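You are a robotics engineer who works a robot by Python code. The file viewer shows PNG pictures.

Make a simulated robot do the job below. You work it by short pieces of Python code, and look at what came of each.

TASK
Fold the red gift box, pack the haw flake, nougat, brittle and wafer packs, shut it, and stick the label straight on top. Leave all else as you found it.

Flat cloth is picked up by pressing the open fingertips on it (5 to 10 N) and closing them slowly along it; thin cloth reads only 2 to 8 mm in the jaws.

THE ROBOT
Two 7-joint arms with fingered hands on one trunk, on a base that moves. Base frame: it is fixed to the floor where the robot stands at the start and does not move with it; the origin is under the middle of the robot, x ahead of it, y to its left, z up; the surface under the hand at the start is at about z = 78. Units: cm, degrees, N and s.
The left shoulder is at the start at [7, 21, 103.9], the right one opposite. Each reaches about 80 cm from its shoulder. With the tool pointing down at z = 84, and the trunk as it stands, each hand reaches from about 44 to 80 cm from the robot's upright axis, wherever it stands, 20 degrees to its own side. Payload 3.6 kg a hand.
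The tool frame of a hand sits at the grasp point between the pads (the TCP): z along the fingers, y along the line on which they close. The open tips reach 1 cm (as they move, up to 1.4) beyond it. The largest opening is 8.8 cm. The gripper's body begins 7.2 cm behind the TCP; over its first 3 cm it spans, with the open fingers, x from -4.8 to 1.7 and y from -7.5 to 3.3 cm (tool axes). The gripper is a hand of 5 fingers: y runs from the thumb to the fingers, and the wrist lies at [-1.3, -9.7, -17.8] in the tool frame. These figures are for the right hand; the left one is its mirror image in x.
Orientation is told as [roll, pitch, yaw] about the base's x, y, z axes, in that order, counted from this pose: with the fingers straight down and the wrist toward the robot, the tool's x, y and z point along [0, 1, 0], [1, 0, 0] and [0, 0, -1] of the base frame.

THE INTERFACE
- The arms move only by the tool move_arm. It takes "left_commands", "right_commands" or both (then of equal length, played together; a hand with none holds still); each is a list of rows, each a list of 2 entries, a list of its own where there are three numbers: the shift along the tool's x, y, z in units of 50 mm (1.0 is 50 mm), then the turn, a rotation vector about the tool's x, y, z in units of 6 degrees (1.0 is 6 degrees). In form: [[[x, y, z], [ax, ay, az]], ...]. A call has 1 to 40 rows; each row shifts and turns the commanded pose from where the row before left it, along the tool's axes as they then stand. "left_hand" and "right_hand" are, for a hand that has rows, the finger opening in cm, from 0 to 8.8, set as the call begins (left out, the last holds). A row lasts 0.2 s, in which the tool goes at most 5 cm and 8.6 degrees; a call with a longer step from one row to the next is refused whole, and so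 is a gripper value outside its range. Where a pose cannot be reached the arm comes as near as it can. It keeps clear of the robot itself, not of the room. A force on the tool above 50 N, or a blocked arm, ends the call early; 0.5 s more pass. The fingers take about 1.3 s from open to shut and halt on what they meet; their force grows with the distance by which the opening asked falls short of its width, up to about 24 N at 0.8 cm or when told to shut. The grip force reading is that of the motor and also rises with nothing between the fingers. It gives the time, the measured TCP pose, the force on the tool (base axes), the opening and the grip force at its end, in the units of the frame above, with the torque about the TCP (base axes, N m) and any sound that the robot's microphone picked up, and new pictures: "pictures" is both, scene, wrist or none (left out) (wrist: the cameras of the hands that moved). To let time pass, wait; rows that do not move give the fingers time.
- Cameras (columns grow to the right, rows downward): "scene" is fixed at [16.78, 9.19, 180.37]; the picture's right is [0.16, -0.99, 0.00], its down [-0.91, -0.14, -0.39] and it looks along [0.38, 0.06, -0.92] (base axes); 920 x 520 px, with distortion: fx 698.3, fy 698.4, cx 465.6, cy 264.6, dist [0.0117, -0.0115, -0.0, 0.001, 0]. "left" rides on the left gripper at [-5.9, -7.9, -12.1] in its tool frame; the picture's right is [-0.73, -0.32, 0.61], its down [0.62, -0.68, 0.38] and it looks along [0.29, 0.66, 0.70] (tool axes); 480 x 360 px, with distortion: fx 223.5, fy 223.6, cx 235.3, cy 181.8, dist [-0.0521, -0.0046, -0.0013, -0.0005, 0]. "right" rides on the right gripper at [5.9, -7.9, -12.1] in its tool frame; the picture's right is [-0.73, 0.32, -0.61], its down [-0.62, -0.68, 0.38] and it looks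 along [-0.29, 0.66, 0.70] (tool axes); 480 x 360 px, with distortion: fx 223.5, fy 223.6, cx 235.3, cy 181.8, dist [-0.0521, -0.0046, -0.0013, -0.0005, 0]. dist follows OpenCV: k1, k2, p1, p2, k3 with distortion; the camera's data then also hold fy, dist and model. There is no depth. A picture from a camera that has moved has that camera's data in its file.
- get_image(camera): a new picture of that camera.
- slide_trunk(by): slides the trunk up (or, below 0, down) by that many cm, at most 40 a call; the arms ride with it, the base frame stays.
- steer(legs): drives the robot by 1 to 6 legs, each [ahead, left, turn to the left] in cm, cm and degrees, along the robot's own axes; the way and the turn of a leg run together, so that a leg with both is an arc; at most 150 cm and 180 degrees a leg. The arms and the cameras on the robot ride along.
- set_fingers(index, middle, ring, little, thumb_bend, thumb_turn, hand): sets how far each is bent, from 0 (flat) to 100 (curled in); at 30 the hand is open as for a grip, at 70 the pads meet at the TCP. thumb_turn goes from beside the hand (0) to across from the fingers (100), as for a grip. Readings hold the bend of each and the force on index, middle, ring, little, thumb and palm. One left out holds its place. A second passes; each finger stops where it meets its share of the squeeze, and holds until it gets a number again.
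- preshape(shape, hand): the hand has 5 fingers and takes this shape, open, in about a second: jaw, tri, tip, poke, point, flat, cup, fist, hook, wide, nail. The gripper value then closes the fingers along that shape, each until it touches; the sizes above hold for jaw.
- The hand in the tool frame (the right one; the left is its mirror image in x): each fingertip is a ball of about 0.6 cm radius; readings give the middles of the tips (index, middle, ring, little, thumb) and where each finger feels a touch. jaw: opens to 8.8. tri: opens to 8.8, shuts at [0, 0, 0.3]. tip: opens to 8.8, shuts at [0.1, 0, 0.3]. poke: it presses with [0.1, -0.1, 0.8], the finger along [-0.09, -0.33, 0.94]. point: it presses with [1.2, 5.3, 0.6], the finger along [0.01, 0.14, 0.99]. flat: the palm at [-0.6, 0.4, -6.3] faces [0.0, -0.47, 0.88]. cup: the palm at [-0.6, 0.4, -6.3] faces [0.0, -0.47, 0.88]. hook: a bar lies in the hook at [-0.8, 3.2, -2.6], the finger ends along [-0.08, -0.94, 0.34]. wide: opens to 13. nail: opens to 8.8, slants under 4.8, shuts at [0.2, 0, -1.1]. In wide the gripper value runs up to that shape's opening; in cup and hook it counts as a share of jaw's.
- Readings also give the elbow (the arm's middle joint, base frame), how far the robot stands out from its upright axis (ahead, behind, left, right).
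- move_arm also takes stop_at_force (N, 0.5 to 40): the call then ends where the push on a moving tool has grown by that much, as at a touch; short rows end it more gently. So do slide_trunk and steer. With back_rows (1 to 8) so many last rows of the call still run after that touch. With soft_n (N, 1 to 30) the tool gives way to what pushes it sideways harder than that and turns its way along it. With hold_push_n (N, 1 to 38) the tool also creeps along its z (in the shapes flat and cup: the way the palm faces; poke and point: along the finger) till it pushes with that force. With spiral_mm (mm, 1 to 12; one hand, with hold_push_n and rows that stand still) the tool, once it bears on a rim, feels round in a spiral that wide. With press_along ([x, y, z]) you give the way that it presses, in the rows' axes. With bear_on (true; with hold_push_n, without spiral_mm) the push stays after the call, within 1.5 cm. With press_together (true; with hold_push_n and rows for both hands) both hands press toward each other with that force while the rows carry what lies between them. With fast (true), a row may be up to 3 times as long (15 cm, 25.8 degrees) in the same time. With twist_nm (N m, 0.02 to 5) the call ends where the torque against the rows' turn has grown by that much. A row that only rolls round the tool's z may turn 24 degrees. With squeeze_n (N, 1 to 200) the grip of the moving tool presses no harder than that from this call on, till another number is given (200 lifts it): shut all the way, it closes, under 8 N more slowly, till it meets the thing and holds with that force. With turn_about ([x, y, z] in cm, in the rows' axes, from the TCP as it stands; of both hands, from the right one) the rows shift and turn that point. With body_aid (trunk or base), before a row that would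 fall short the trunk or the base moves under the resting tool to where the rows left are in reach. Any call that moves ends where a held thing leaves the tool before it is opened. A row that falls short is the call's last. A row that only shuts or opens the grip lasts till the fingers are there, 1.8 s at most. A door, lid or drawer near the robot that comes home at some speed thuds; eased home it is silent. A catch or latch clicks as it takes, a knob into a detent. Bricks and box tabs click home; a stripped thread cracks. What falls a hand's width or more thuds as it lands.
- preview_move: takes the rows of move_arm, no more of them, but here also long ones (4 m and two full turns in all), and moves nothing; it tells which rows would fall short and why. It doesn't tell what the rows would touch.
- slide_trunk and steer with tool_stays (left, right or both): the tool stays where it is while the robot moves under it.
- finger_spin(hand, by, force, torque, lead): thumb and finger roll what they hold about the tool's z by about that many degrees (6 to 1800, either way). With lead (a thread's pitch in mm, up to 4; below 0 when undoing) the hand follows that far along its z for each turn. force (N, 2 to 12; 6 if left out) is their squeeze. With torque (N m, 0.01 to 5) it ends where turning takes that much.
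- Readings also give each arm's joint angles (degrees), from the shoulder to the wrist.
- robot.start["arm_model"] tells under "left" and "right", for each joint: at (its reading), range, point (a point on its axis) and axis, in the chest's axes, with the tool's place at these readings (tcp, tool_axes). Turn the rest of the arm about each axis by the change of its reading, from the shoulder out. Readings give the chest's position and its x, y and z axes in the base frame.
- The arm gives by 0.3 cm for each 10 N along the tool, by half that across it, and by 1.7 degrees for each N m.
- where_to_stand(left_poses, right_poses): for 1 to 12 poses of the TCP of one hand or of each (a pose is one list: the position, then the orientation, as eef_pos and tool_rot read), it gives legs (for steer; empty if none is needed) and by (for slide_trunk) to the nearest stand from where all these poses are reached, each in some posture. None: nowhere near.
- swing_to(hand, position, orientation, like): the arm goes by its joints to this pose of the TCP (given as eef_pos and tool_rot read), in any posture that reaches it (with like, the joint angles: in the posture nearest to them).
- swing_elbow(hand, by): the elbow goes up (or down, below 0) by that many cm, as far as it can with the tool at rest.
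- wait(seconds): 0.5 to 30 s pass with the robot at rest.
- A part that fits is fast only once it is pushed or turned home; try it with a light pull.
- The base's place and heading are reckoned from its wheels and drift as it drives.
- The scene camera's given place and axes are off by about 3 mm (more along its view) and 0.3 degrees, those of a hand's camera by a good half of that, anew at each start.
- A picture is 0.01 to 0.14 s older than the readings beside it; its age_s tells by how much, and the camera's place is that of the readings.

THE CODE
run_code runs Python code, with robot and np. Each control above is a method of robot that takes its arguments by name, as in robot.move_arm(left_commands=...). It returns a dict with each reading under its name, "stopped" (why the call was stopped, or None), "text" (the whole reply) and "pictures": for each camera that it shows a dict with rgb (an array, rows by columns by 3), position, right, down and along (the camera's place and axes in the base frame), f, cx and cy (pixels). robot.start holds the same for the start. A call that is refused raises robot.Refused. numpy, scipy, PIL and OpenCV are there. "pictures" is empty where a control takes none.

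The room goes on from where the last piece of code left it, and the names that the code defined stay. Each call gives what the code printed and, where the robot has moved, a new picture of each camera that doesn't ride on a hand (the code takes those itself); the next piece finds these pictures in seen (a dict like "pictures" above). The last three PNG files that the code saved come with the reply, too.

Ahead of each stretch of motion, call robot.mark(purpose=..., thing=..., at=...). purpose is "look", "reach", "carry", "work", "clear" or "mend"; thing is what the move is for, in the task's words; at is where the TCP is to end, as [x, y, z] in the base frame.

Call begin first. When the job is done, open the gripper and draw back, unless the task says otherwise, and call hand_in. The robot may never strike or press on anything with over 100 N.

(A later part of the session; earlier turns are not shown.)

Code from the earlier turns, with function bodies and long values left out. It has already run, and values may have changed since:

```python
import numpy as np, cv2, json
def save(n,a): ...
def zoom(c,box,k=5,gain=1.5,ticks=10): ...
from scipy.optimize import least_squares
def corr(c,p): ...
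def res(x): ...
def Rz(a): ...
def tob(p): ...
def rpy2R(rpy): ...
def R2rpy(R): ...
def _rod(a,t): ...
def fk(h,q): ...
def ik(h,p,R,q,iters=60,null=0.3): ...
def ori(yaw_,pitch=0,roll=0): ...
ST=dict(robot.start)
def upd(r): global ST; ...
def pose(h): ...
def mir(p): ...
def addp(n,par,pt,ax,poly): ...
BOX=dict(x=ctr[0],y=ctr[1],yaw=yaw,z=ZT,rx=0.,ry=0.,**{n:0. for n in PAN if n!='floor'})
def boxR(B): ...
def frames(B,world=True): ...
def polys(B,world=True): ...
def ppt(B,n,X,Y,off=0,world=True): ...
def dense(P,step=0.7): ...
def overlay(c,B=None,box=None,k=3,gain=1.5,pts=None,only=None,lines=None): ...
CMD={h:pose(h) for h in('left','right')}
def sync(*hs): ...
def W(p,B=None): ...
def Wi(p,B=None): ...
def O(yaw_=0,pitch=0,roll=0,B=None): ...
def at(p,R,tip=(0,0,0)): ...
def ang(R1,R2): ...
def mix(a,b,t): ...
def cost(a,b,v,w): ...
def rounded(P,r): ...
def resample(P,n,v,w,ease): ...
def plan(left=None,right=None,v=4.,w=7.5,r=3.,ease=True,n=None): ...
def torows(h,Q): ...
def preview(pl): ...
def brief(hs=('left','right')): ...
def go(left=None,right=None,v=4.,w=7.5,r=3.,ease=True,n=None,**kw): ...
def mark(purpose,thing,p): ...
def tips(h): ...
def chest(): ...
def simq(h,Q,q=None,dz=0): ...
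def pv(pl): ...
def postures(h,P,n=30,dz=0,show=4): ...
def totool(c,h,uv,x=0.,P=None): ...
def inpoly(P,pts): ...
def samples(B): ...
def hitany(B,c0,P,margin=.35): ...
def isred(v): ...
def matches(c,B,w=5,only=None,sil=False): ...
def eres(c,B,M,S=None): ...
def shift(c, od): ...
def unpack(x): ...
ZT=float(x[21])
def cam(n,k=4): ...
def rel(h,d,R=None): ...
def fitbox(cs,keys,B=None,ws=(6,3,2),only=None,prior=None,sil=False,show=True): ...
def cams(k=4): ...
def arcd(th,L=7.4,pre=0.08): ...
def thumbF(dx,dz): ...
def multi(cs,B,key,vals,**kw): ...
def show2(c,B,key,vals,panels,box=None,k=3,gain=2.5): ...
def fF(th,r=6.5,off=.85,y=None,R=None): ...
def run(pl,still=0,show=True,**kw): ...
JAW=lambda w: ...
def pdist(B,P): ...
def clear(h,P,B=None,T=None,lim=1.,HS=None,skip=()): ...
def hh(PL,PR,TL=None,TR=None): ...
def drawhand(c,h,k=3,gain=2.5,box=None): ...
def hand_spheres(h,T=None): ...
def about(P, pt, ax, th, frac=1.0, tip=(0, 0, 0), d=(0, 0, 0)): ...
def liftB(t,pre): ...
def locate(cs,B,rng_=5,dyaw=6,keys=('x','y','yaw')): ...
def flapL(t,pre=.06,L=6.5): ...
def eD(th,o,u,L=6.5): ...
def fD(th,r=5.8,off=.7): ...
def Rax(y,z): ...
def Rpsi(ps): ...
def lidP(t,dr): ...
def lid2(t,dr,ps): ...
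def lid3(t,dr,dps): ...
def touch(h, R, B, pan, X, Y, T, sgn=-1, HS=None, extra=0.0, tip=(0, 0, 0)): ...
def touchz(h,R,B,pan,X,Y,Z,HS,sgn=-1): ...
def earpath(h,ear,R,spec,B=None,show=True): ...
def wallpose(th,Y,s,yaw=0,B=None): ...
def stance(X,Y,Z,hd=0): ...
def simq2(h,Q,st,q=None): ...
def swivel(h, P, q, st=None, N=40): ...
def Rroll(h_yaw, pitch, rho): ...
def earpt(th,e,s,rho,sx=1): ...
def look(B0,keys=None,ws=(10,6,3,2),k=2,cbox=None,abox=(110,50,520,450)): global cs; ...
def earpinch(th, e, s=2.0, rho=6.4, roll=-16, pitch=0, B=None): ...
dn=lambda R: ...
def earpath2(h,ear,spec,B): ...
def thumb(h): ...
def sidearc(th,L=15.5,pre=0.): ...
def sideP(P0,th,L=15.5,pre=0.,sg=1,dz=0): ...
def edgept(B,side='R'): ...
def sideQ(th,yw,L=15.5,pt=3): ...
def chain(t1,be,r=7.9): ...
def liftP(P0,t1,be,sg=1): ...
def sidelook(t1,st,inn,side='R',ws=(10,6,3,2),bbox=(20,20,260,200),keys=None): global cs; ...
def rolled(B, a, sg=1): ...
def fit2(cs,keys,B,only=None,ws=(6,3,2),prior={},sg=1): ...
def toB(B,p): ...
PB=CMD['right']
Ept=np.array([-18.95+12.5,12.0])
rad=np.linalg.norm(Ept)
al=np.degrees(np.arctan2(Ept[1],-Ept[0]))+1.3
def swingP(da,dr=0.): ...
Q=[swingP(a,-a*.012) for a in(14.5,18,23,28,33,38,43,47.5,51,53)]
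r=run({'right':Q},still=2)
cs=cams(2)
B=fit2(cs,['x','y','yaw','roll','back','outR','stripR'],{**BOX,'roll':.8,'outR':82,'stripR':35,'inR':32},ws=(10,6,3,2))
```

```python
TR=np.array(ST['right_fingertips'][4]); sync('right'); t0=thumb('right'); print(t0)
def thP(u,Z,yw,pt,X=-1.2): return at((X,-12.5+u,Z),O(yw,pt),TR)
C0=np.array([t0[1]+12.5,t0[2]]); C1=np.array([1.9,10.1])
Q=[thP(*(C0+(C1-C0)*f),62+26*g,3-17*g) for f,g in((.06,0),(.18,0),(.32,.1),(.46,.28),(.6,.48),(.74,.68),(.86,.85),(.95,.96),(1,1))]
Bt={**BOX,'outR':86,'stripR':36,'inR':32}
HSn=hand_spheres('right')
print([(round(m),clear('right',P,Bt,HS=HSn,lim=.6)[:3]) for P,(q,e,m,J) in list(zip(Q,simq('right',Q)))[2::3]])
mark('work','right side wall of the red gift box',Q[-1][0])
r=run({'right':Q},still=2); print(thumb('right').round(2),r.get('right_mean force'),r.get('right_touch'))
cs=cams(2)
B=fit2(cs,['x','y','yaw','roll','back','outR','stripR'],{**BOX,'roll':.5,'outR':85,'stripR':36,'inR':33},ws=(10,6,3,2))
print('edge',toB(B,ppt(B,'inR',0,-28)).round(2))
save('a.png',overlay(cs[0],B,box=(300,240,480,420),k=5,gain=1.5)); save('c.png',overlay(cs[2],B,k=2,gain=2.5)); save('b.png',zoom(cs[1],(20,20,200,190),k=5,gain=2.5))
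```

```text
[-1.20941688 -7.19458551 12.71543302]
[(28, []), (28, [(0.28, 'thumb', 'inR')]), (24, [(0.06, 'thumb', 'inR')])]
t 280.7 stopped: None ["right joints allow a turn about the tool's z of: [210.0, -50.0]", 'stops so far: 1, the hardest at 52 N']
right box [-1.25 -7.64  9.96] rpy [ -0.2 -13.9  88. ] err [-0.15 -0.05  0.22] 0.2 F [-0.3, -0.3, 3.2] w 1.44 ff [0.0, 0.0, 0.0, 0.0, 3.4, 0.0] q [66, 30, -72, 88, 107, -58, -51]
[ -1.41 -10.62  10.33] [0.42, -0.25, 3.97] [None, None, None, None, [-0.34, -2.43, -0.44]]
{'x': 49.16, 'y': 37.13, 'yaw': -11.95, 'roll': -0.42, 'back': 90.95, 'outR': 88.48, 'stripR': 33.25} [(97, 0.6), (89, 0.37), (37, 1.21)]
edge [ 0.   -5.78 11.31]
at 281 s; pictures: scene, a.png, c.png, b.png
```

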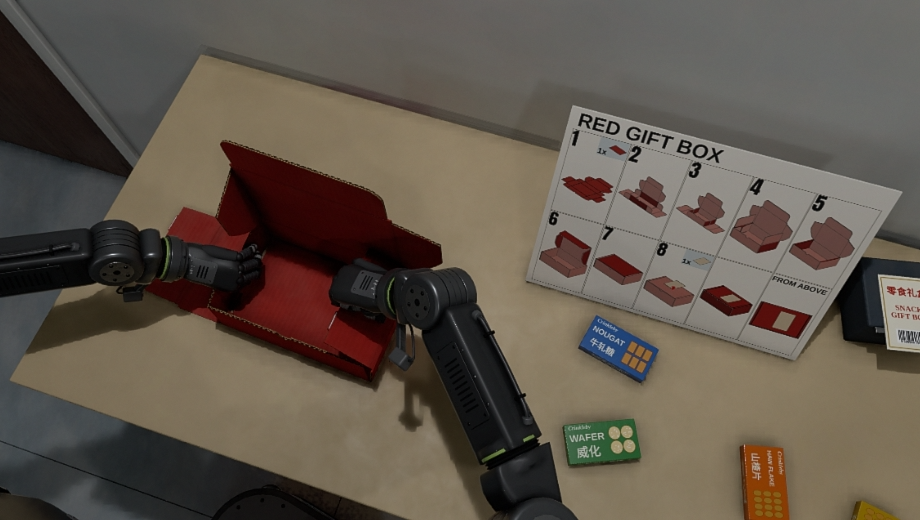

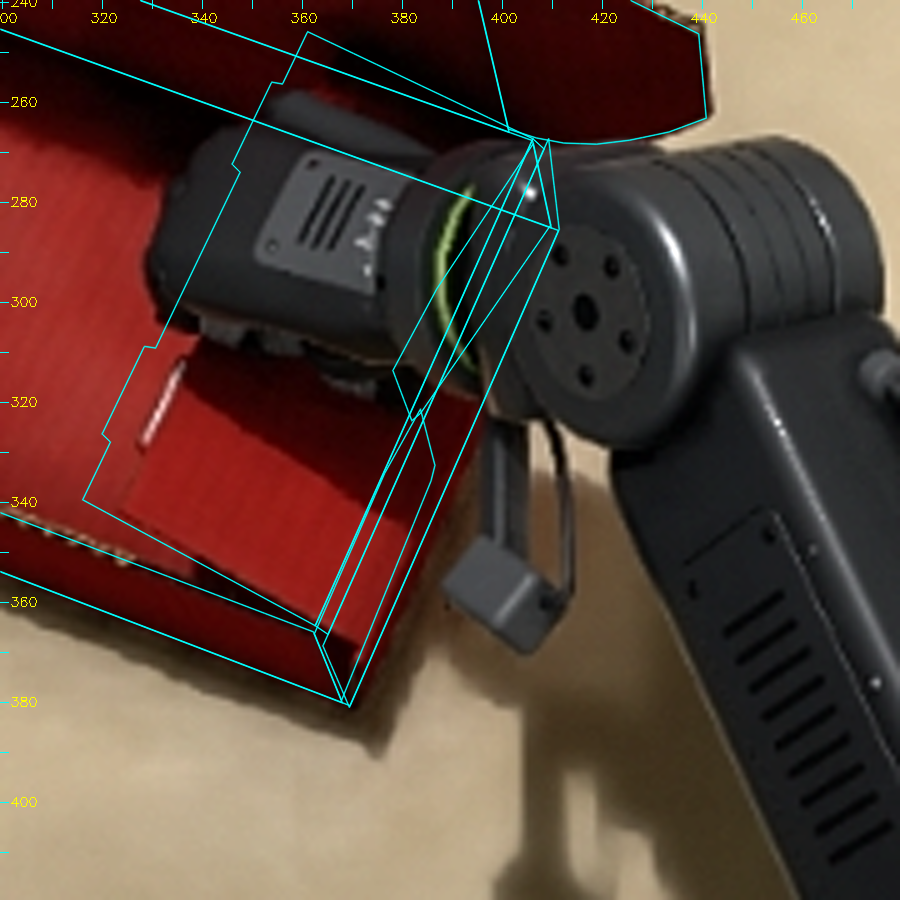

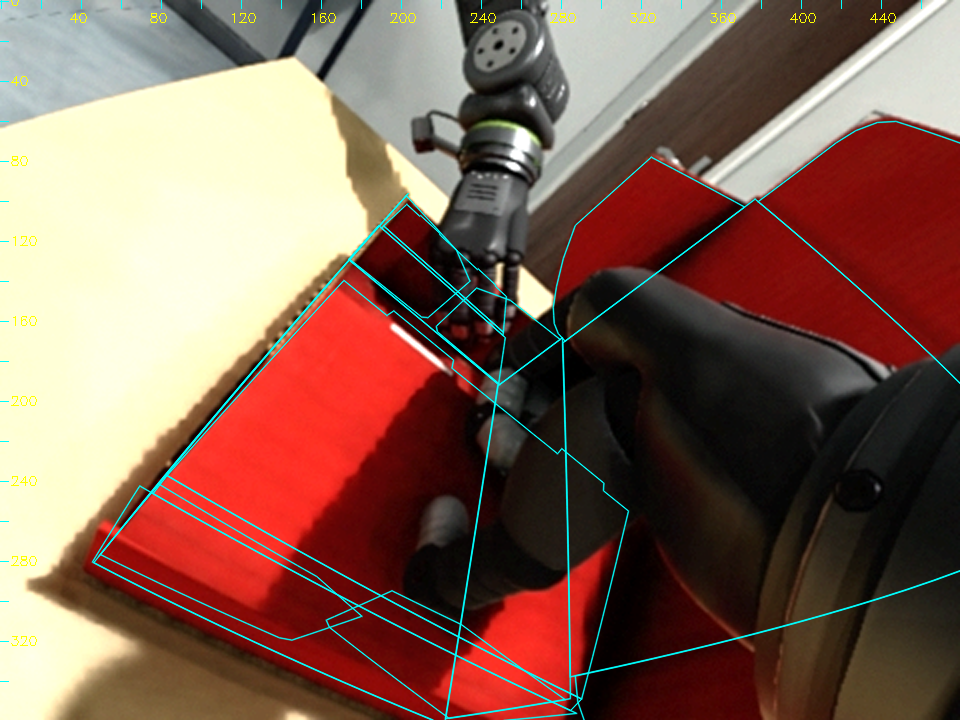

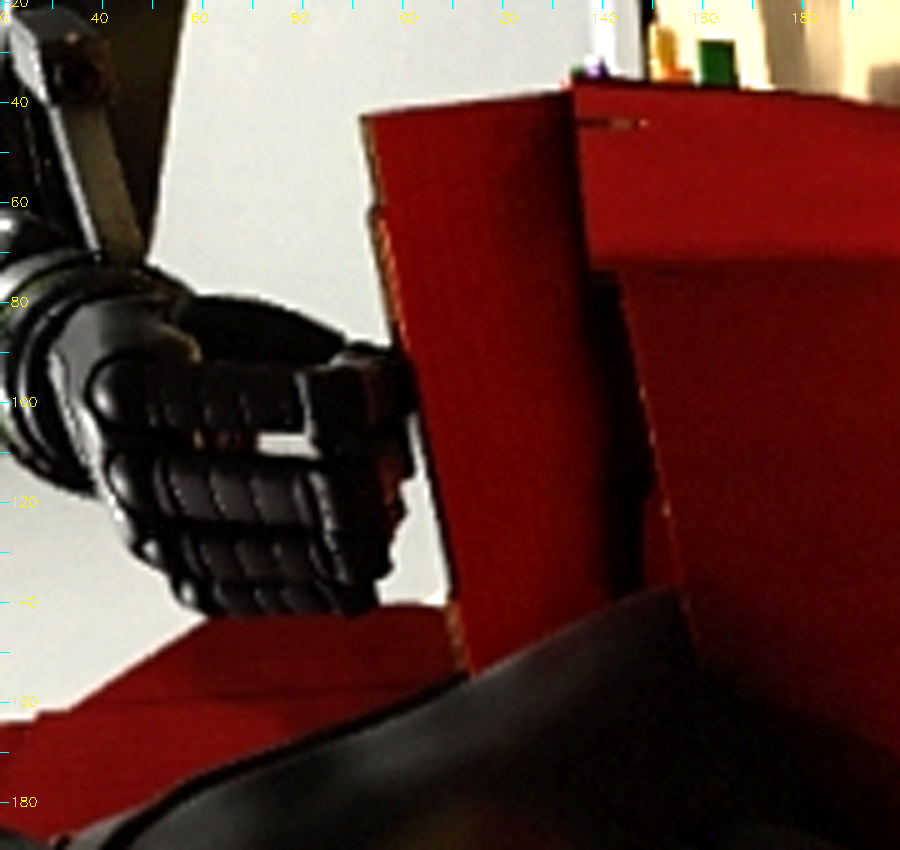

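```python
print(BOX)
cs=cams(3)
from PIL import Image
Image.fromarray(cs[0]['rgb'].astype(np.uint8)).save('a.png')
Image.fromarray(cs[2]['rgb'].astype(np.uint8)).resize((960,720),Image.LANCZOS).save('b.png')
Image.fromarray(cs[1]['rgb'].astype(np.uint8)).resize((960,720),Image.LANCZOS).save('c.png')
print(ST.keys())
```

```text
{'x': 49.2, 'y': 37.08, 'yaw': -12.0, 'z': 78.20324085312399, 'rx': 0.0, 'ry': 0.0, 'front': 92, 'back': 91.7, 'lid': 0.1, 'tuck': 0.0, 'earFL': 85, 'earBL': 88, 'dustL': np.float64(92.58263175646901), 'outL': 0.0, 'stripL': 0.0, 'inL': 0.0, 'earFR': 92, 'earBR': 101, 'dustR': 0.0, 'outR': 0.0, 'stripR': 0.0, 'inR': 0.0, 'roll': 1.3}
dict_keys(['stopped', 'text', 'time', 'left_eef_pos', 'left_tool_rot', 'left_contact_force', 'left_torque', 'left_grip_width', 'left_gripper_force', 'left_shape', 'left_bend', 'left_finger forces', 'left_fingertips', 'left_joint angles', 'left_elbow', 'right_eef_pos', 'right_tool_rot', 'right_contact_force', 'right_torque', 'right_grip_width', 'right_gripper_force', 'right_shape', 'right_bend', 'right_finger forces', 'right_fingertips', 'right_joint angles', 'right_elbow', 'trunk travel left (down, up)', 'robot x, y, heading', 'stands out', 'chest position', 'chest axes', 'pictures', 'arm_model', "left joints allow a turn about the tool's z of", "right joints allow a turn about the tool's z of", 'left_mean force', 'right_mean force', 'right_still pressing with', 'right_touch', 'stopped in row 2 (right hand)', 'left_touch', 'stopped in row 4 (left hand)', 'stopped in row 9 (left hand)', 'stopped in row 7 (left hand)', 'stops so far', 'stopped in row 7 (right hand)', 'left_still pressing with'])
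at 281 s; pictures: a.png, b.png, c.png
```

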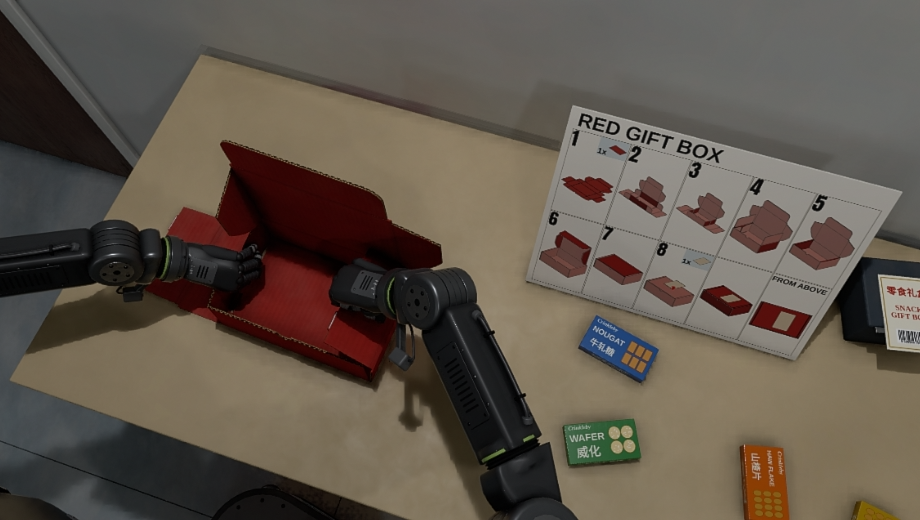

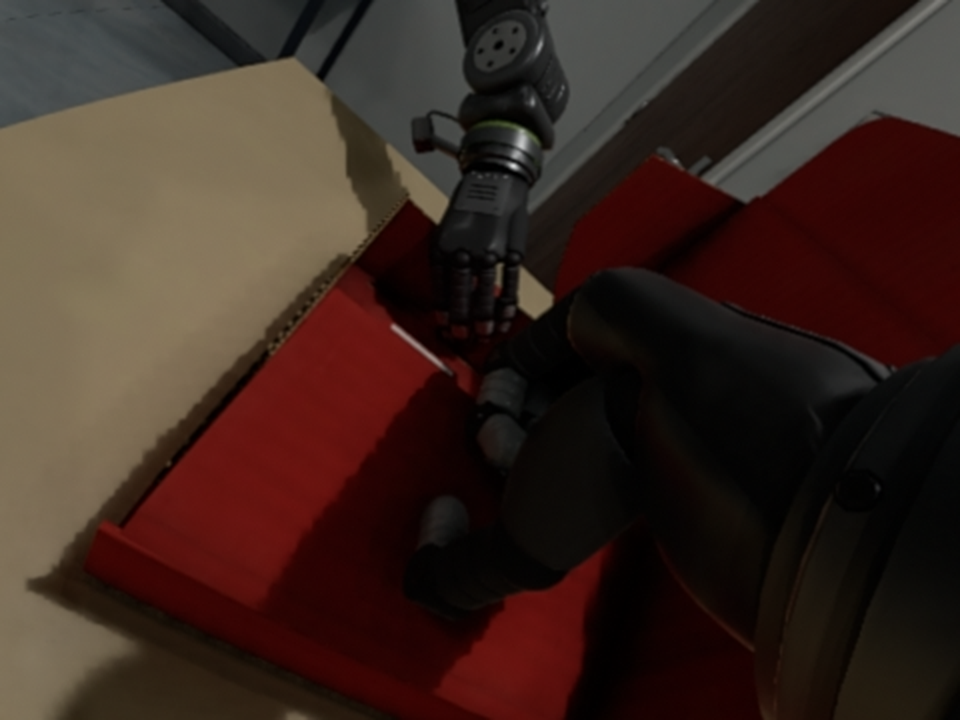

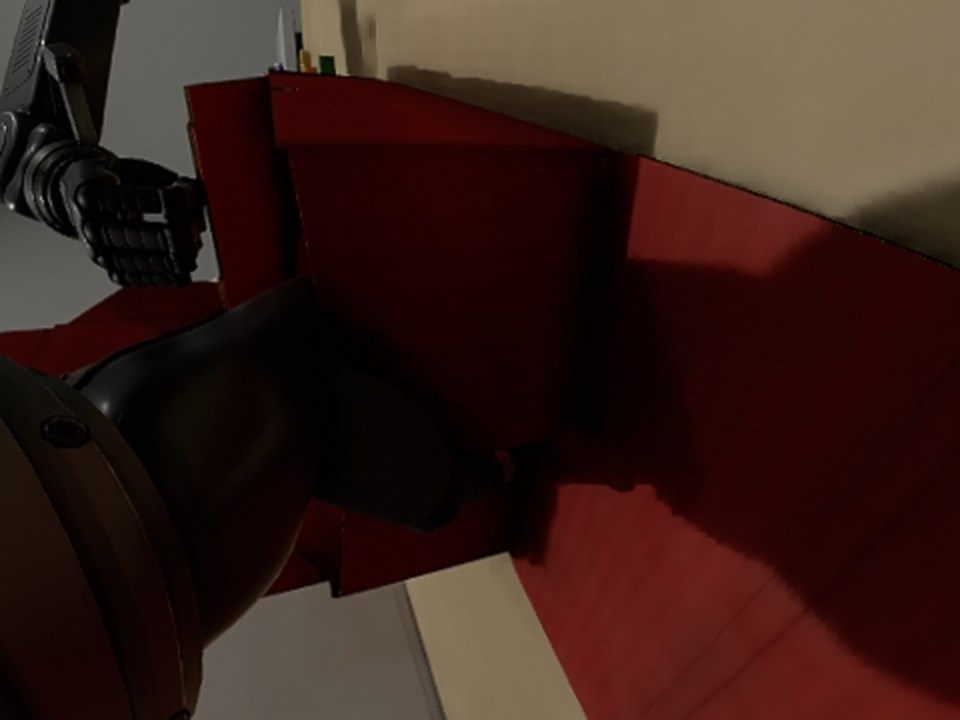

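```python
print(ST['text'])
print(CMD)
print(pose('right'))
```

```text
time: 280.7
left_eef_pos: [53.52, 48.73, 80.13]
left_tool_rot: [40.4, 0.9, -111.5]
left_contact_force: [0.6, -3.6, 21.2]
left_mean force: [0.6, -2.81, 21.62]
left_still pressing with: 22
left_torque: [0.65, 1.09, 0.16]
left_grip_width: 0.01
left_gripper_force: 22.0
left_shape: jaw
left_bend: [70.0, 71.0, 71.0, 72.0, 69.0, 100.0]
left_finger forces: [11.9, 5.9, 2.0, 1.3, 27.1, 17.5]
left_fingertips: [[-0.37, 0.38, 0.3], [0.88, 0.35, 0.3], [2.27, 0.16, 0.0], [3.6, 0.11, -0.98], [-0.04, -0.61, 0.26]]
left_touch: [[-0.51, 0.13, 0.34], [0.75, -0.09, 0.28], [2.19, -0.2, -0.02], [3.49, -0.25, -0.95], [0.07, -0.24, 0.23]]
left_joint angles: [48.4, 68.9, -74.0, 112.1, 80.2, -22.9, -70.9]
left_elbow: [32.63, 85.51, 103.47]
right_eef_pos: [46.39, 29.87, 88.16]
right_tool_rot: [-0.2, -13.9, 76.0]
right_contact_force: [-0.3, -0.3, 3.2]
right_mean force: [0.42, -0.25, 3.97]
right_torque: [-0.11, 0.04, -0.01]
right_grip_width: 1.44
right_gripper_force: 2.3
right_shape: fingers
right_bend: [92.0, 93.0, 95.0, 96.0, 38.0, 100.0]
right_finger forces: [0.0, 0.0, 0.0, 0.0, 3.4, 0.0]
right_fingertips: [[0.35, -1.29, -3.59], [-0.7, -0.28, -4.03], [-2.14, -0.54, -4.61], [-3.08, -0.71, -5.17], [0.05, -2.81, -1.08]]
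right_touch: [-, -, -, -, [-0.34, -2.43, -0.44]]
right_joint angles: [66.5, 30.2, -71.8, 88.2, 106.8, -58.4, -51.4]
right_elbow: [18.66, 2.29, 101.7]
right joints allow a turn about the tool's z of: [210.0, -50.0]
trunk travel left (down, up): [-65.6, 28.4]
robot x, y, heading: [-1.11, 45.49, -19.9]
stands out: [57.7, 26.7, 55.5, 41.5]
chest position: [-0.81, 45.52, 112.01]
chest axes: [[0.9404, -0.3401, -0.0003], [0.3401, 0.9404, 0.0008], [0.0, -0.0009, 1.0]]
stops so far: 1, the hardest at 52 N
{'left': (array([53.328826  , 48.85651075, 80.34837098]), array([[ 0.68735585, -0.36761527,  0.62641914],
       [-0.28121132, -0.92988487, -0.23713776],
       [ 0.66967315, -0.01315812, -0.74253939]])), 'right': (array([46.5404383 , 29.9238597 , 87.93993435]), array([[-0.97029573,  0.23473578,  0.0585262 ],
       [ 0.2419219 ,  0.9414738 ,  0.23473578],
       [ 0.        ,  0.2419219 , -0.97029573]]))}
(array([46.39, 29.87, 88.16]), array([[-0.97008695,  0.23483757,  0.06150303],
       [ 0.24273407,  0.94188205,  0.23224636],
       [-0.00338843,  0.24022804, -0.97071057]]))
at 281 s; pictures: none, as the robot has not moved
```

```python
mark('work','red gift box: right inner wall',pose('right')[0]) if False else robot.mark(purpose='work',thing='red gift box: right inner wall',at=pose('right')[0].tolist())
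r=robot.set_fingers(index=68,middle=68,ring=68,little=68,hand='right'); upd(r)
print([l for l in r['text'].split('\n') if l.startswith('right') or 'sound' in l or 'stop' in l])
cs=cams(3)
save('a.png',zoom(cs[0],(250,200,470,420),4,1.8,0) if False else np.array(Image.fromarray(np.clip(cs[0]['rgb']*1.7,0,255).astype(np.uint8)).crop((250,200,470,420)).resize((880,880),Image.LANCZOS)))
def big(c,n,g=1.5,box=None,k=2):
    im=Image.fromarray(np.clip(c['rgb'].astype(float)*g,0,255).astype(np.uint8))
    if box: im=im.crop(box)
    im.resize((int(im.width*k),int(im.height*k)),Image.LANCZOS).save(n)
big(cs[2],'b.png'); big(cs[1],'c.png',2,(0,0,240,200),4)
```

```text
['right_eef_pos: [46.58, 29.79, 88.06]', 'right_tool_rot: [-0.1, -14.0, 76.0]', 'right_contact_force: [-0.6, -1.4, 2.7]', 'right_mean force: [-0.24, -0.53, 2.67]', 'right_torque: [0.03, -0.04, 0.01]', 'right_grip_width: 0.64', 'right_gripper_force: 0.9', 'right_shape: fingers', 'right_bend: [81.0, 82.0, 82.0, 83.0, 38.0, 100.0]', 'right_finger forces: [0.0, 1.9, 0.0, 0.1, 0.1, 0.0]', 'right_fingertips: [[0.37, -0.82, -1.59], [-0.83, -0.23, -2.09], [-2.17, -0.42, -2.48], [-3.1, -0.4, -3.17], [0.05, -2.81, -1.08]]', 'right_touch: [-, [-1.06, 1.2, -0.91], -, -, -]', 'right_joint angles: [66.3, 30.2, -71.8, 88.2, 106.9, -58.4, -51.4]', 'right_elbow: [18.48, 2.4, 101.76]', 'stops so far: 1, the hardest at 52 N']
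at 282 s; pictures: scene, a.png, b.png, c.png
```

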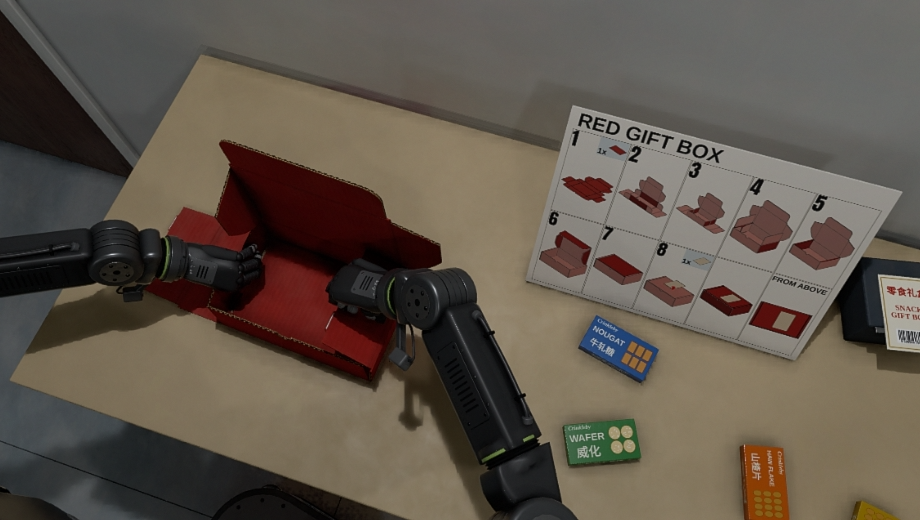

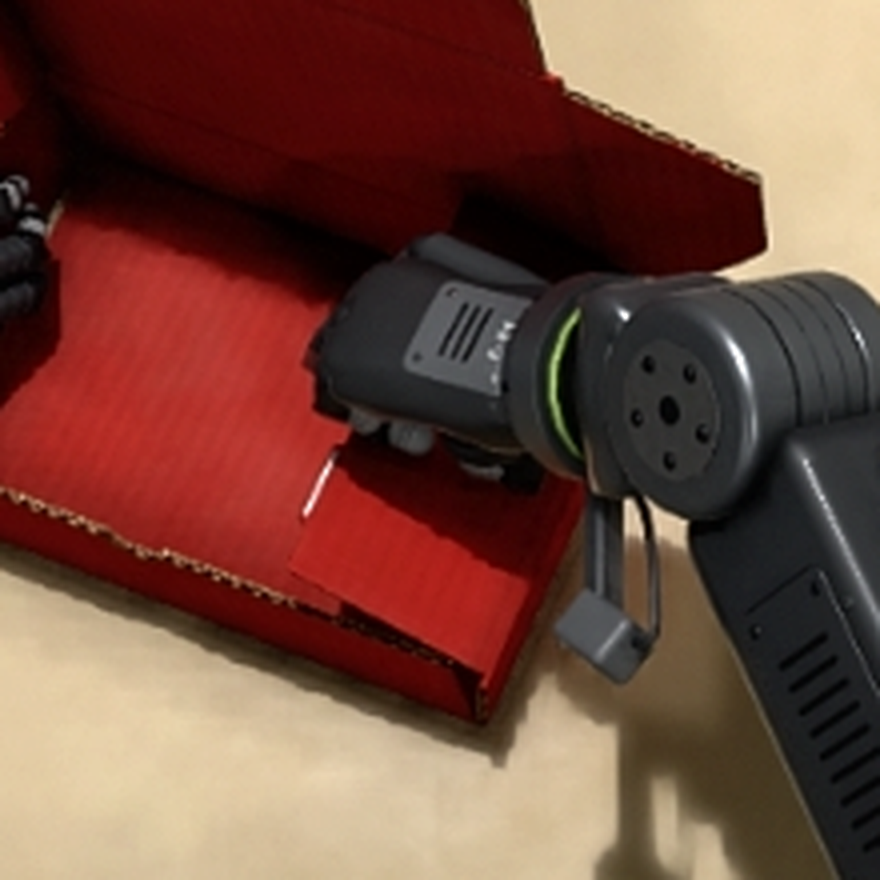

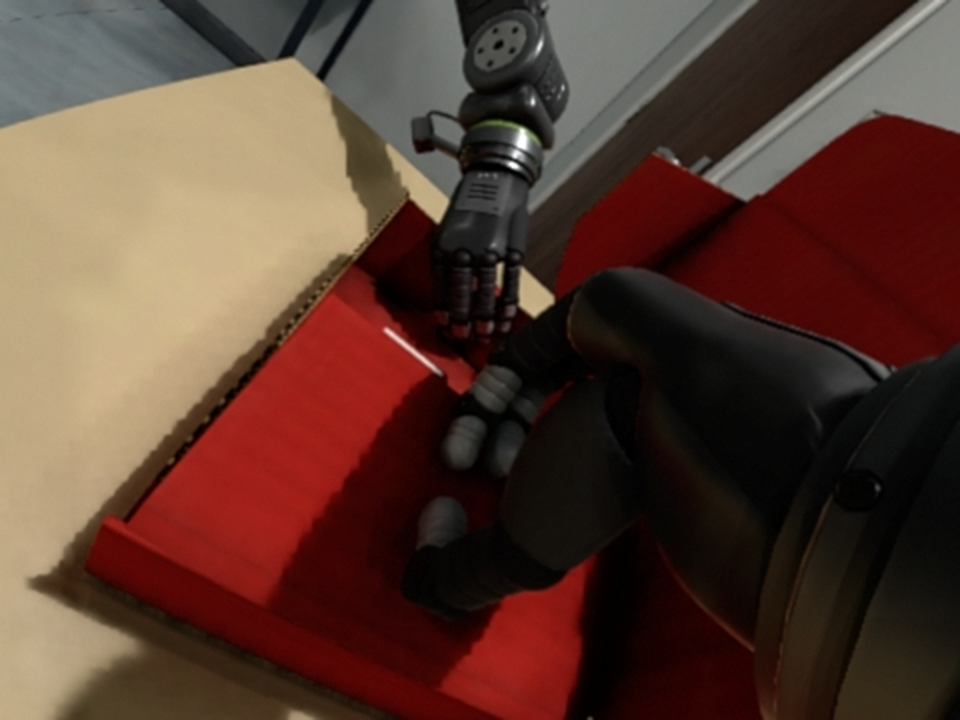

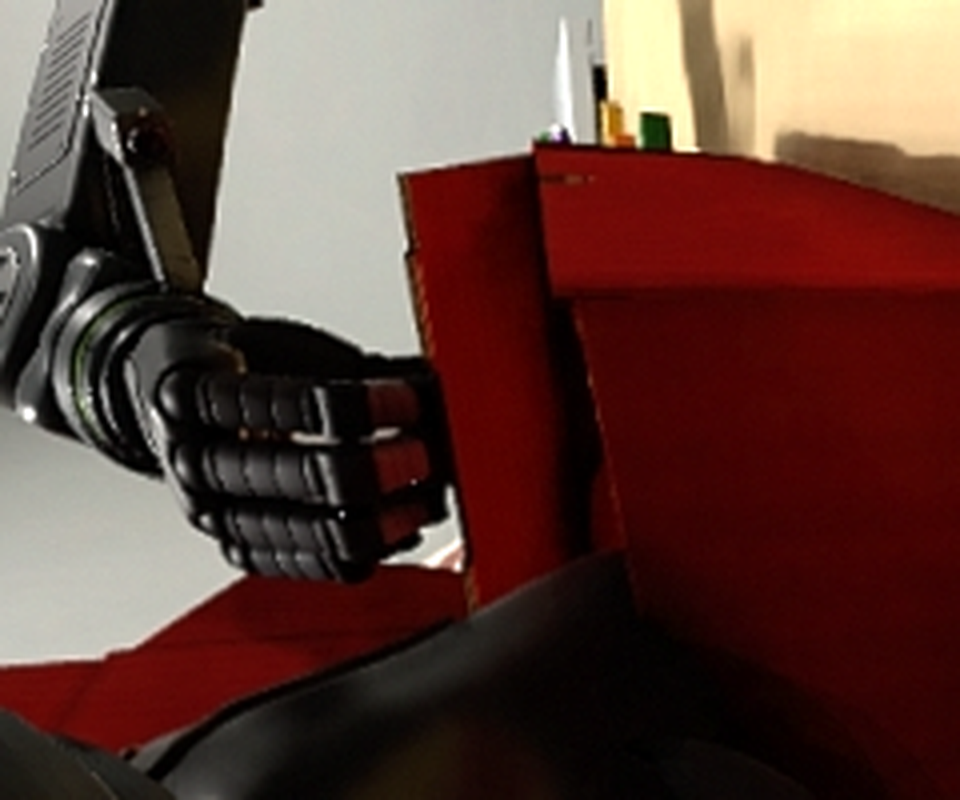

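```python
r=robot.get_image(camera='right'); print(r.keys()); print(r['text'][:1500])
```

```text
dict_keys(['stopped', 'text', 'taken', 'pictures'])
taken
at 282 s; pictures: none, as the robot has not moved
```

```python
c0=cs; cs=cams(3)
print([np.abs(a['rgb'].astype(float)-b['rgb']).mean().round(2) for a,b in zip(c0,cs)])
big(cs[2],'b.png',1.8,(140,130,340,330),4.5); big(cs[1],'c.png',2,(0,0,240,200),4)
print(ST['text'])
```

```text
[np.float64(0.53), np.float64(3.58), np.float64(1.59)]
time: 282.1
left_eef_pos: [53.53, 48.73, 80.13]
left_tool_rot: [40.5, 0.7, -111.5]
left_contact_force: [1.1, -1.7, 21.6]
left_mean force: [0.25, -2.63, 21.66]
left_still pressing with: 22
left_torque: [0.63, 1.09, 0.1]
left_grip_width: 0.01
left_gripper_force: 22.2
left_shape: jaw
left_bend: [70.0, 71.0, 71.0, 72.0, 69.0, 100.0]
left_finger forces: [12.2, 5.8, 1.9, 1.1, 27.2, 16.7]
left_fingertips: [[-0.37, 0.38, 0.3], [0.88, 0.35, 0.3], [2.27, 0.16, 0.0], [3.6, 0.11, -0.98], [-0.04, -0.61, 0.26]]
left_touch: [[-0.51, 0.13, 0.28], [0.72, -0.13, 0.25], [2.29, -0.19, -0.05], [3.56, -0.31, -0.97], [0.15, -0.15, 0.26]]
left_joint angles: [48.4, 68.9, -74.1, 112.1, 80.5, -22.8, -71.2]
left_elbow: [32.63, 85.51, 103.47]
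right_eef_pos: [46.58, 29.79, 88.06]
right_tool_rot: [-0.1, -14.0, 76.0]
right_contact_force: [-0.6, -1.4, 2.7]
right_mean force: [-0.24, -0.53, 2.67]
right_torque: [0.03, -0.04, 0.01]
right_grip_width: 0.64
right_gripper_force: 0.9
right_shape: fingers
right_bend: [81.0, 82.0, 82.0, 83.0, 38.0, 100.0]
right_finger forces: [0.0, 1.9, 0.0, 0.1, 0.1, 0.0]
right_fingertips: [[0.37, -0.82, -1.59], [-0.83, -0.23, -2.09], [-2.17, -0.42, -2.48], [-3.1, -0.4, -3.17], [0.05, -2.81, -1.08]]
right_touch: [-, [-1.06, 1.2, -0.91], -, -, -]
right_joint angles: [66.3, 30.2, -71.8, 88.2, 106.9, -58.4, -51.4]
right_elbow: [18.48, 2.4, 101.76]
trunk travel left (down, up): [-65.6, 28.4]
robot x, y, heading: [-1.11, 45.49, -19.9]
stands out: [57.7, 26.7, 55.6, 41.5]
chest position: [-0.8, 45.53, 112.0]
chest axes: [[0.9404, -0.34, -0.0004], [0.34, 0.9404, 0.0008], [0.0001, -0.0009, 1.0]]
stops so far: 1, the hardest at 52 N
at 282 s; pictures: b.png, c.png
```

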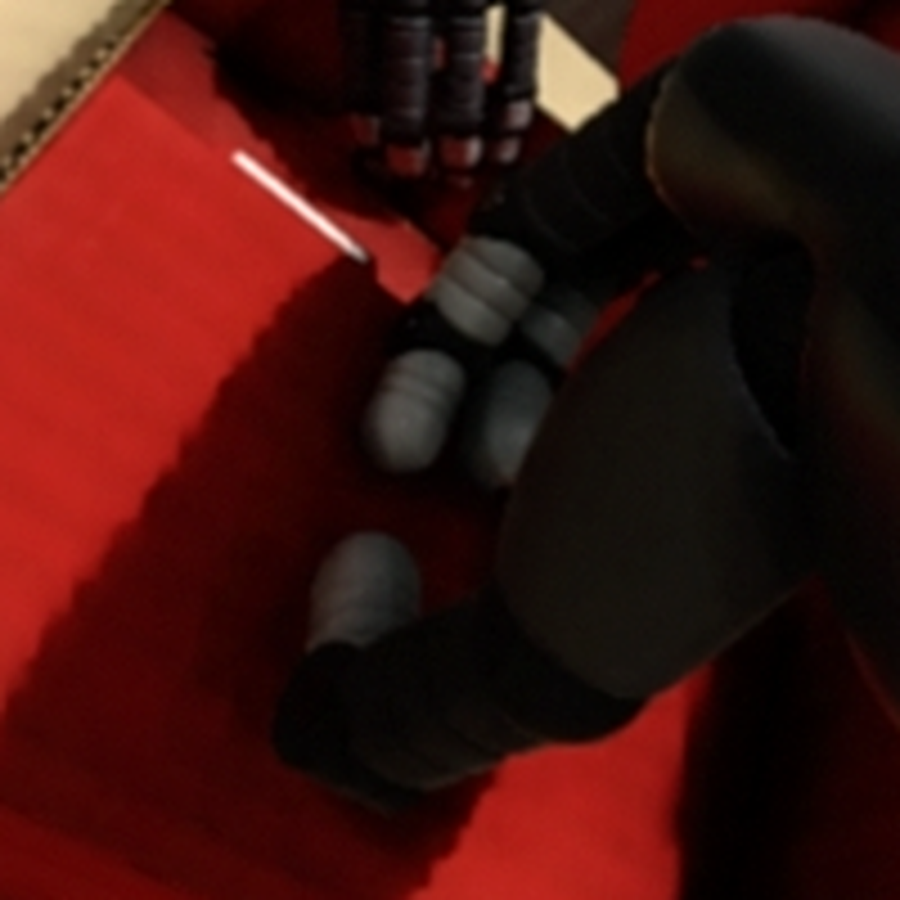

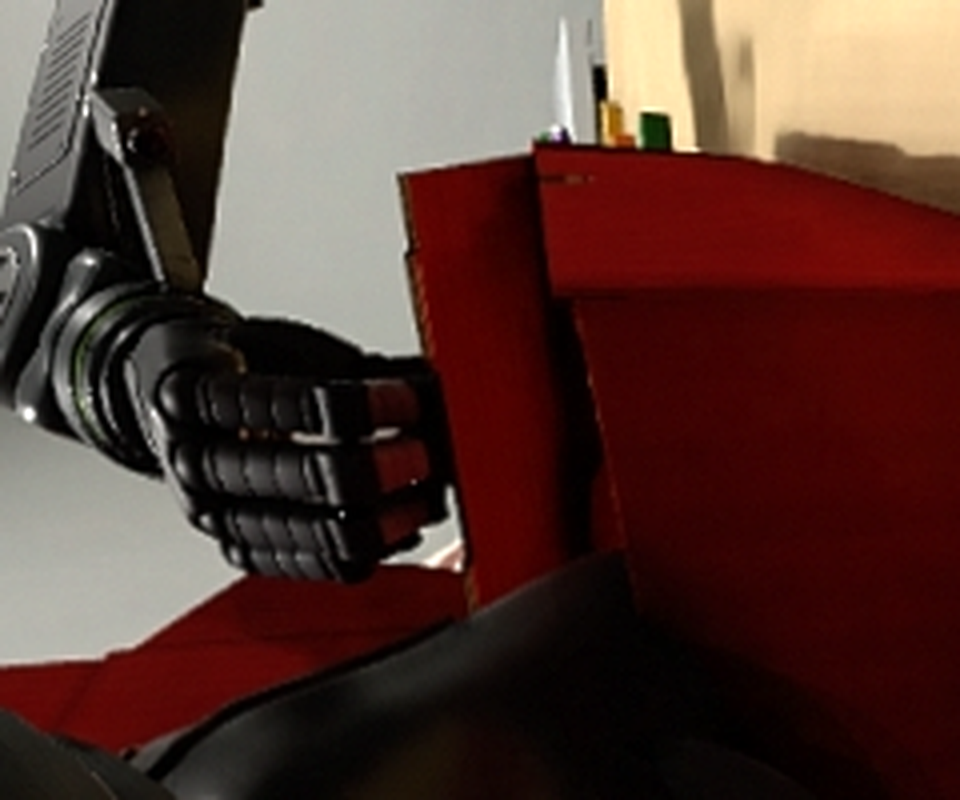

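```python
sync('right')
def uz(h,p): 
    P,R=pose(h); q=Wi(P+R@np.array(p,float)); return np.array([q[0],12.5-abs(q[1]),q[2]]).round(2)
def rep(r,h='right'):
    for l in r['text'].split('\n'):
        if (l.startswith(h) and any(k in l for k in('bend','finger','touch','force','width','shape'))) or 'sound' in l.lower() or 'click' in l.lower() or ('stop' in l and 'so far' not in l): print(l)
    print('tips(X,u,Z)',[uz(h,t).tolist() for t in ST[h+'_fingertips']]); brief((h,))
P1=at((-1.25,-12.5+5.5,9.3),O(88,-2),(0,1.2,-.91))
robot.mark(purpose='work',thing='red gift box: right inner wall',at=P1[0].tolist())
r=go(right=[P1],n=4,squeeze_n=12,still=1); rep(r)
cs=cams(3); big(cs[0],'a.png',1.7,(250,200,470,420),4); big(cs[2],'b.png'); big(cs[1],'c.png',2,(0,0,240,200),4)
```

```text
t 284.1 stopped: None ["right joints allow a turn about the tool's z of: [190.0, -50.0]", 'stops so far: 1, the hardest at 52 N']
right box [-1.4  -8.05  8.41] rpy [ 0.  -1.8 87.9] err [-0.08  0.14  0.06] 0.2 F [-0.2, -0.1, 2.9] w 1.2 ff [2.7, 0.1, 0.0, 0.1, 0.0, 0.0] q [72, 28, -79, 88, 100, -62, -43]
right_contact_force: [-0.2, -0.1, 2.9]
right_grip_width: 1.2
right_gripper_force: 1.1
right_shape: fingers
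right_bend: [75.0, 74.0, 75.0, 75.0, 38.0, 100.0]
right_finger forces: [2.7, 0.1, 0.0, 0.1, 0.0, 0.0]
right_fingertips: [[0.33, -0.33, -0.29], [-0.8, 0.2, -0.48], [-2.21, 0.1, -1.0], [-3.19, 0.05, -1.71], [0.05, -2.81, -1.08]]
right_touch: [[0.73, -0.53, 0.31], -, -, -, -]
tips(X,u,Z) [[-1.74, 4.13, 8.69], [-0.59, 4.61, 8.89], [0.81, 4.44, 9.41], [1.79, 4.33, 10.12], [-1.55, 1.61, 9.4]]
right box [-1.4  -8.05  8.41] rpy [ 0.  -1.8 87.9] err [-0.08  0.14  0.06] 0.2 F [-0.2, -0.1, 2.9] w 1.2 ff [2.7, 0.1, 0.0, 0.1, 0.0, 0.0] q [72, 28, -79, 88, 100, -62, -43]
at 284 s; pictures: scene, a.png, b.png, c.png
```

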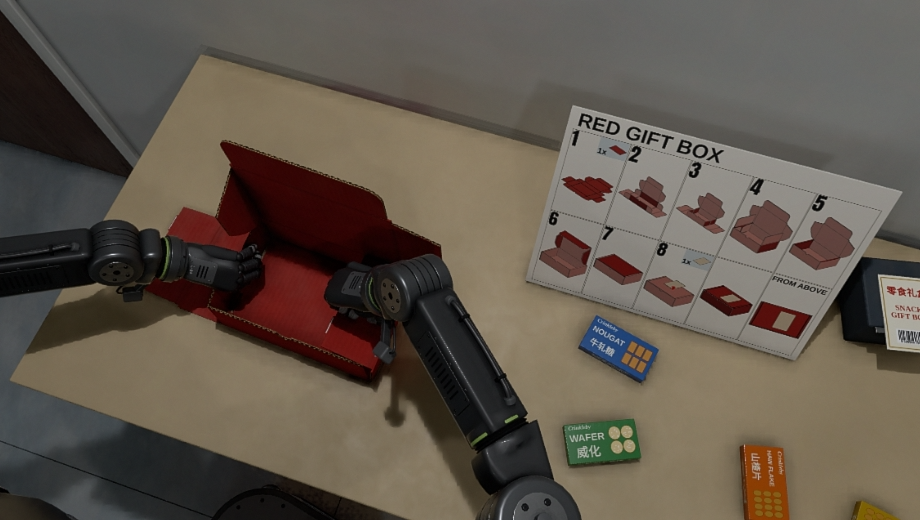

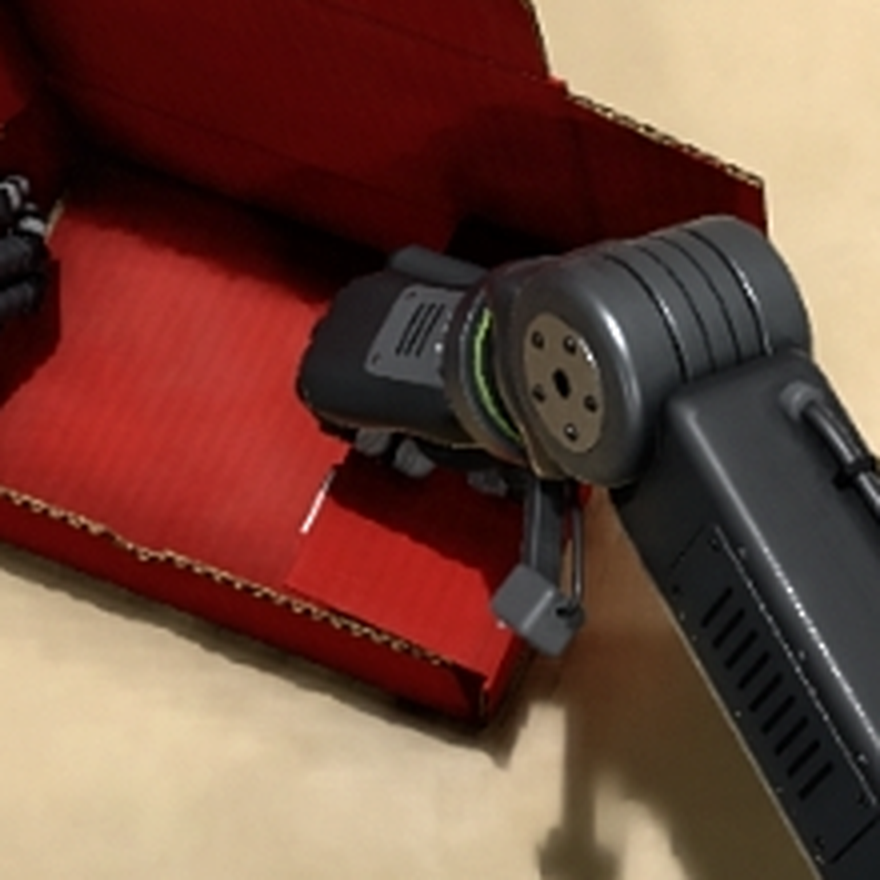

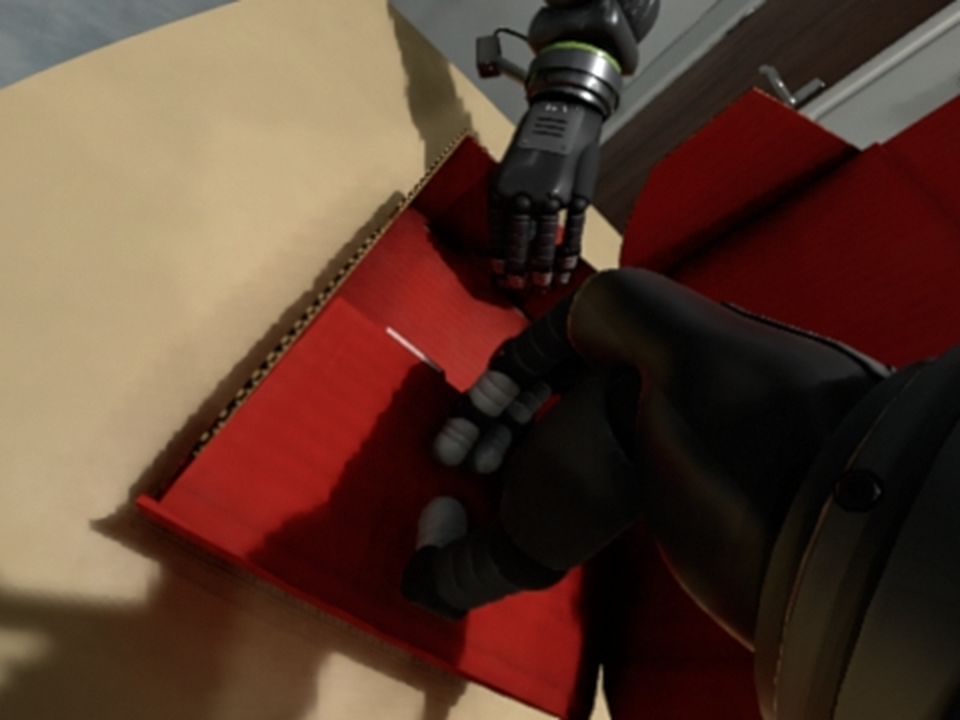

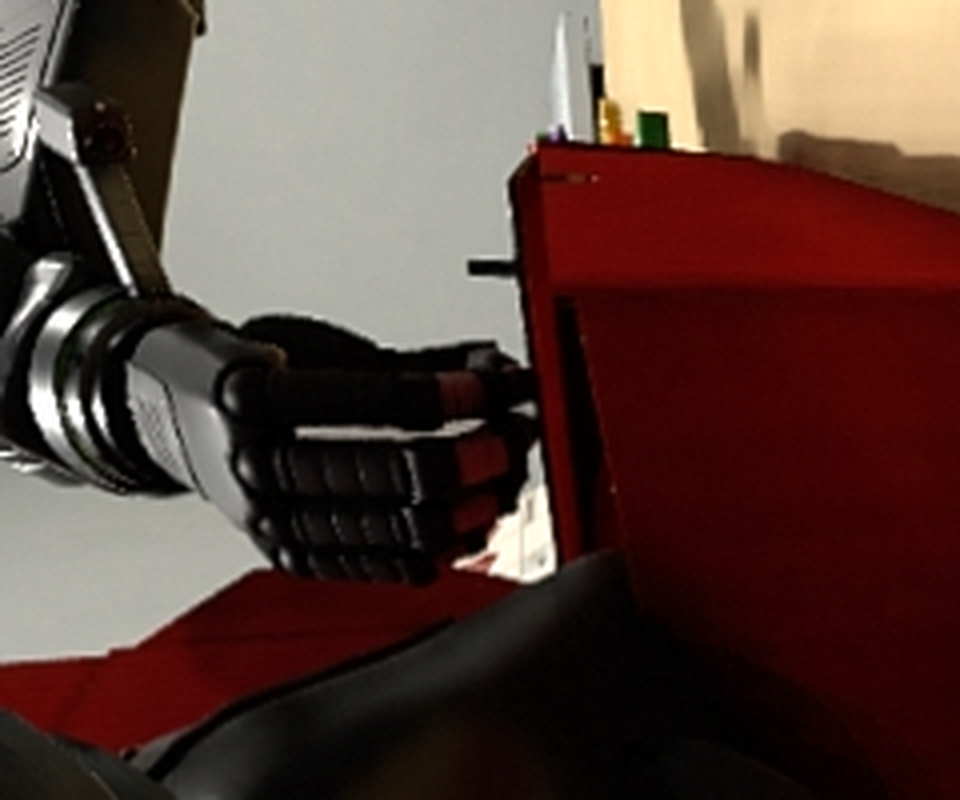

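```python
r=robot.set_fingers(index=66,middle=66,ring=66,little=66,hand='right'); upd(r); rep(r)
cs=cams(2); big(cs[2],'b.png')
```

```text
right_contact_force: [0.1, -2.9, 6.3]
right_mean force: [-0.46, -1.48, 4.12]
right_grip_width: 2.22
right_gripper_force: 3.5
right_shape: fingers
right_bend: [71.0, 68.0, 67.0, 69.0, 38.0, 100.0]
right_finger forces: [5.4, 1.5, 0.0, 0.0, 0.0, 0.0]
right_fingertips: [[0.41, 0.58, 0.13], [-0.84, 0.94, 0.21], [-2.33, 0.92, 0.08], [-3.45, 0.96, -1.18], [0.05, -2.81, -1.08]]
right_touch: [[0.71, 0.64, 0.88], [-0.52, 0.83, 0.9], -, -, -]
tips(X,u,Z) [[-1.72, 5.03, 8.5], [-0.46, 5.34, 8.43], [1.03, 5.27, 8.57], [2.15, 5.22, 9.83], [-1.48, 1.58, 9.59]]
right box [-1.33 -8.07  8.61] rpy [-0.2 -2.  88. ] err [-0.02  0.1   0.26] 0.2 F [0.1, -2.9, 6.3] w 2.22 ff [5.4, 1.5, 0.0, 0.0, 0.0, 0.0] q [72, 28, -79, 88, 100, -62, -43]
at 286 s; pictures: scene, b.png
```

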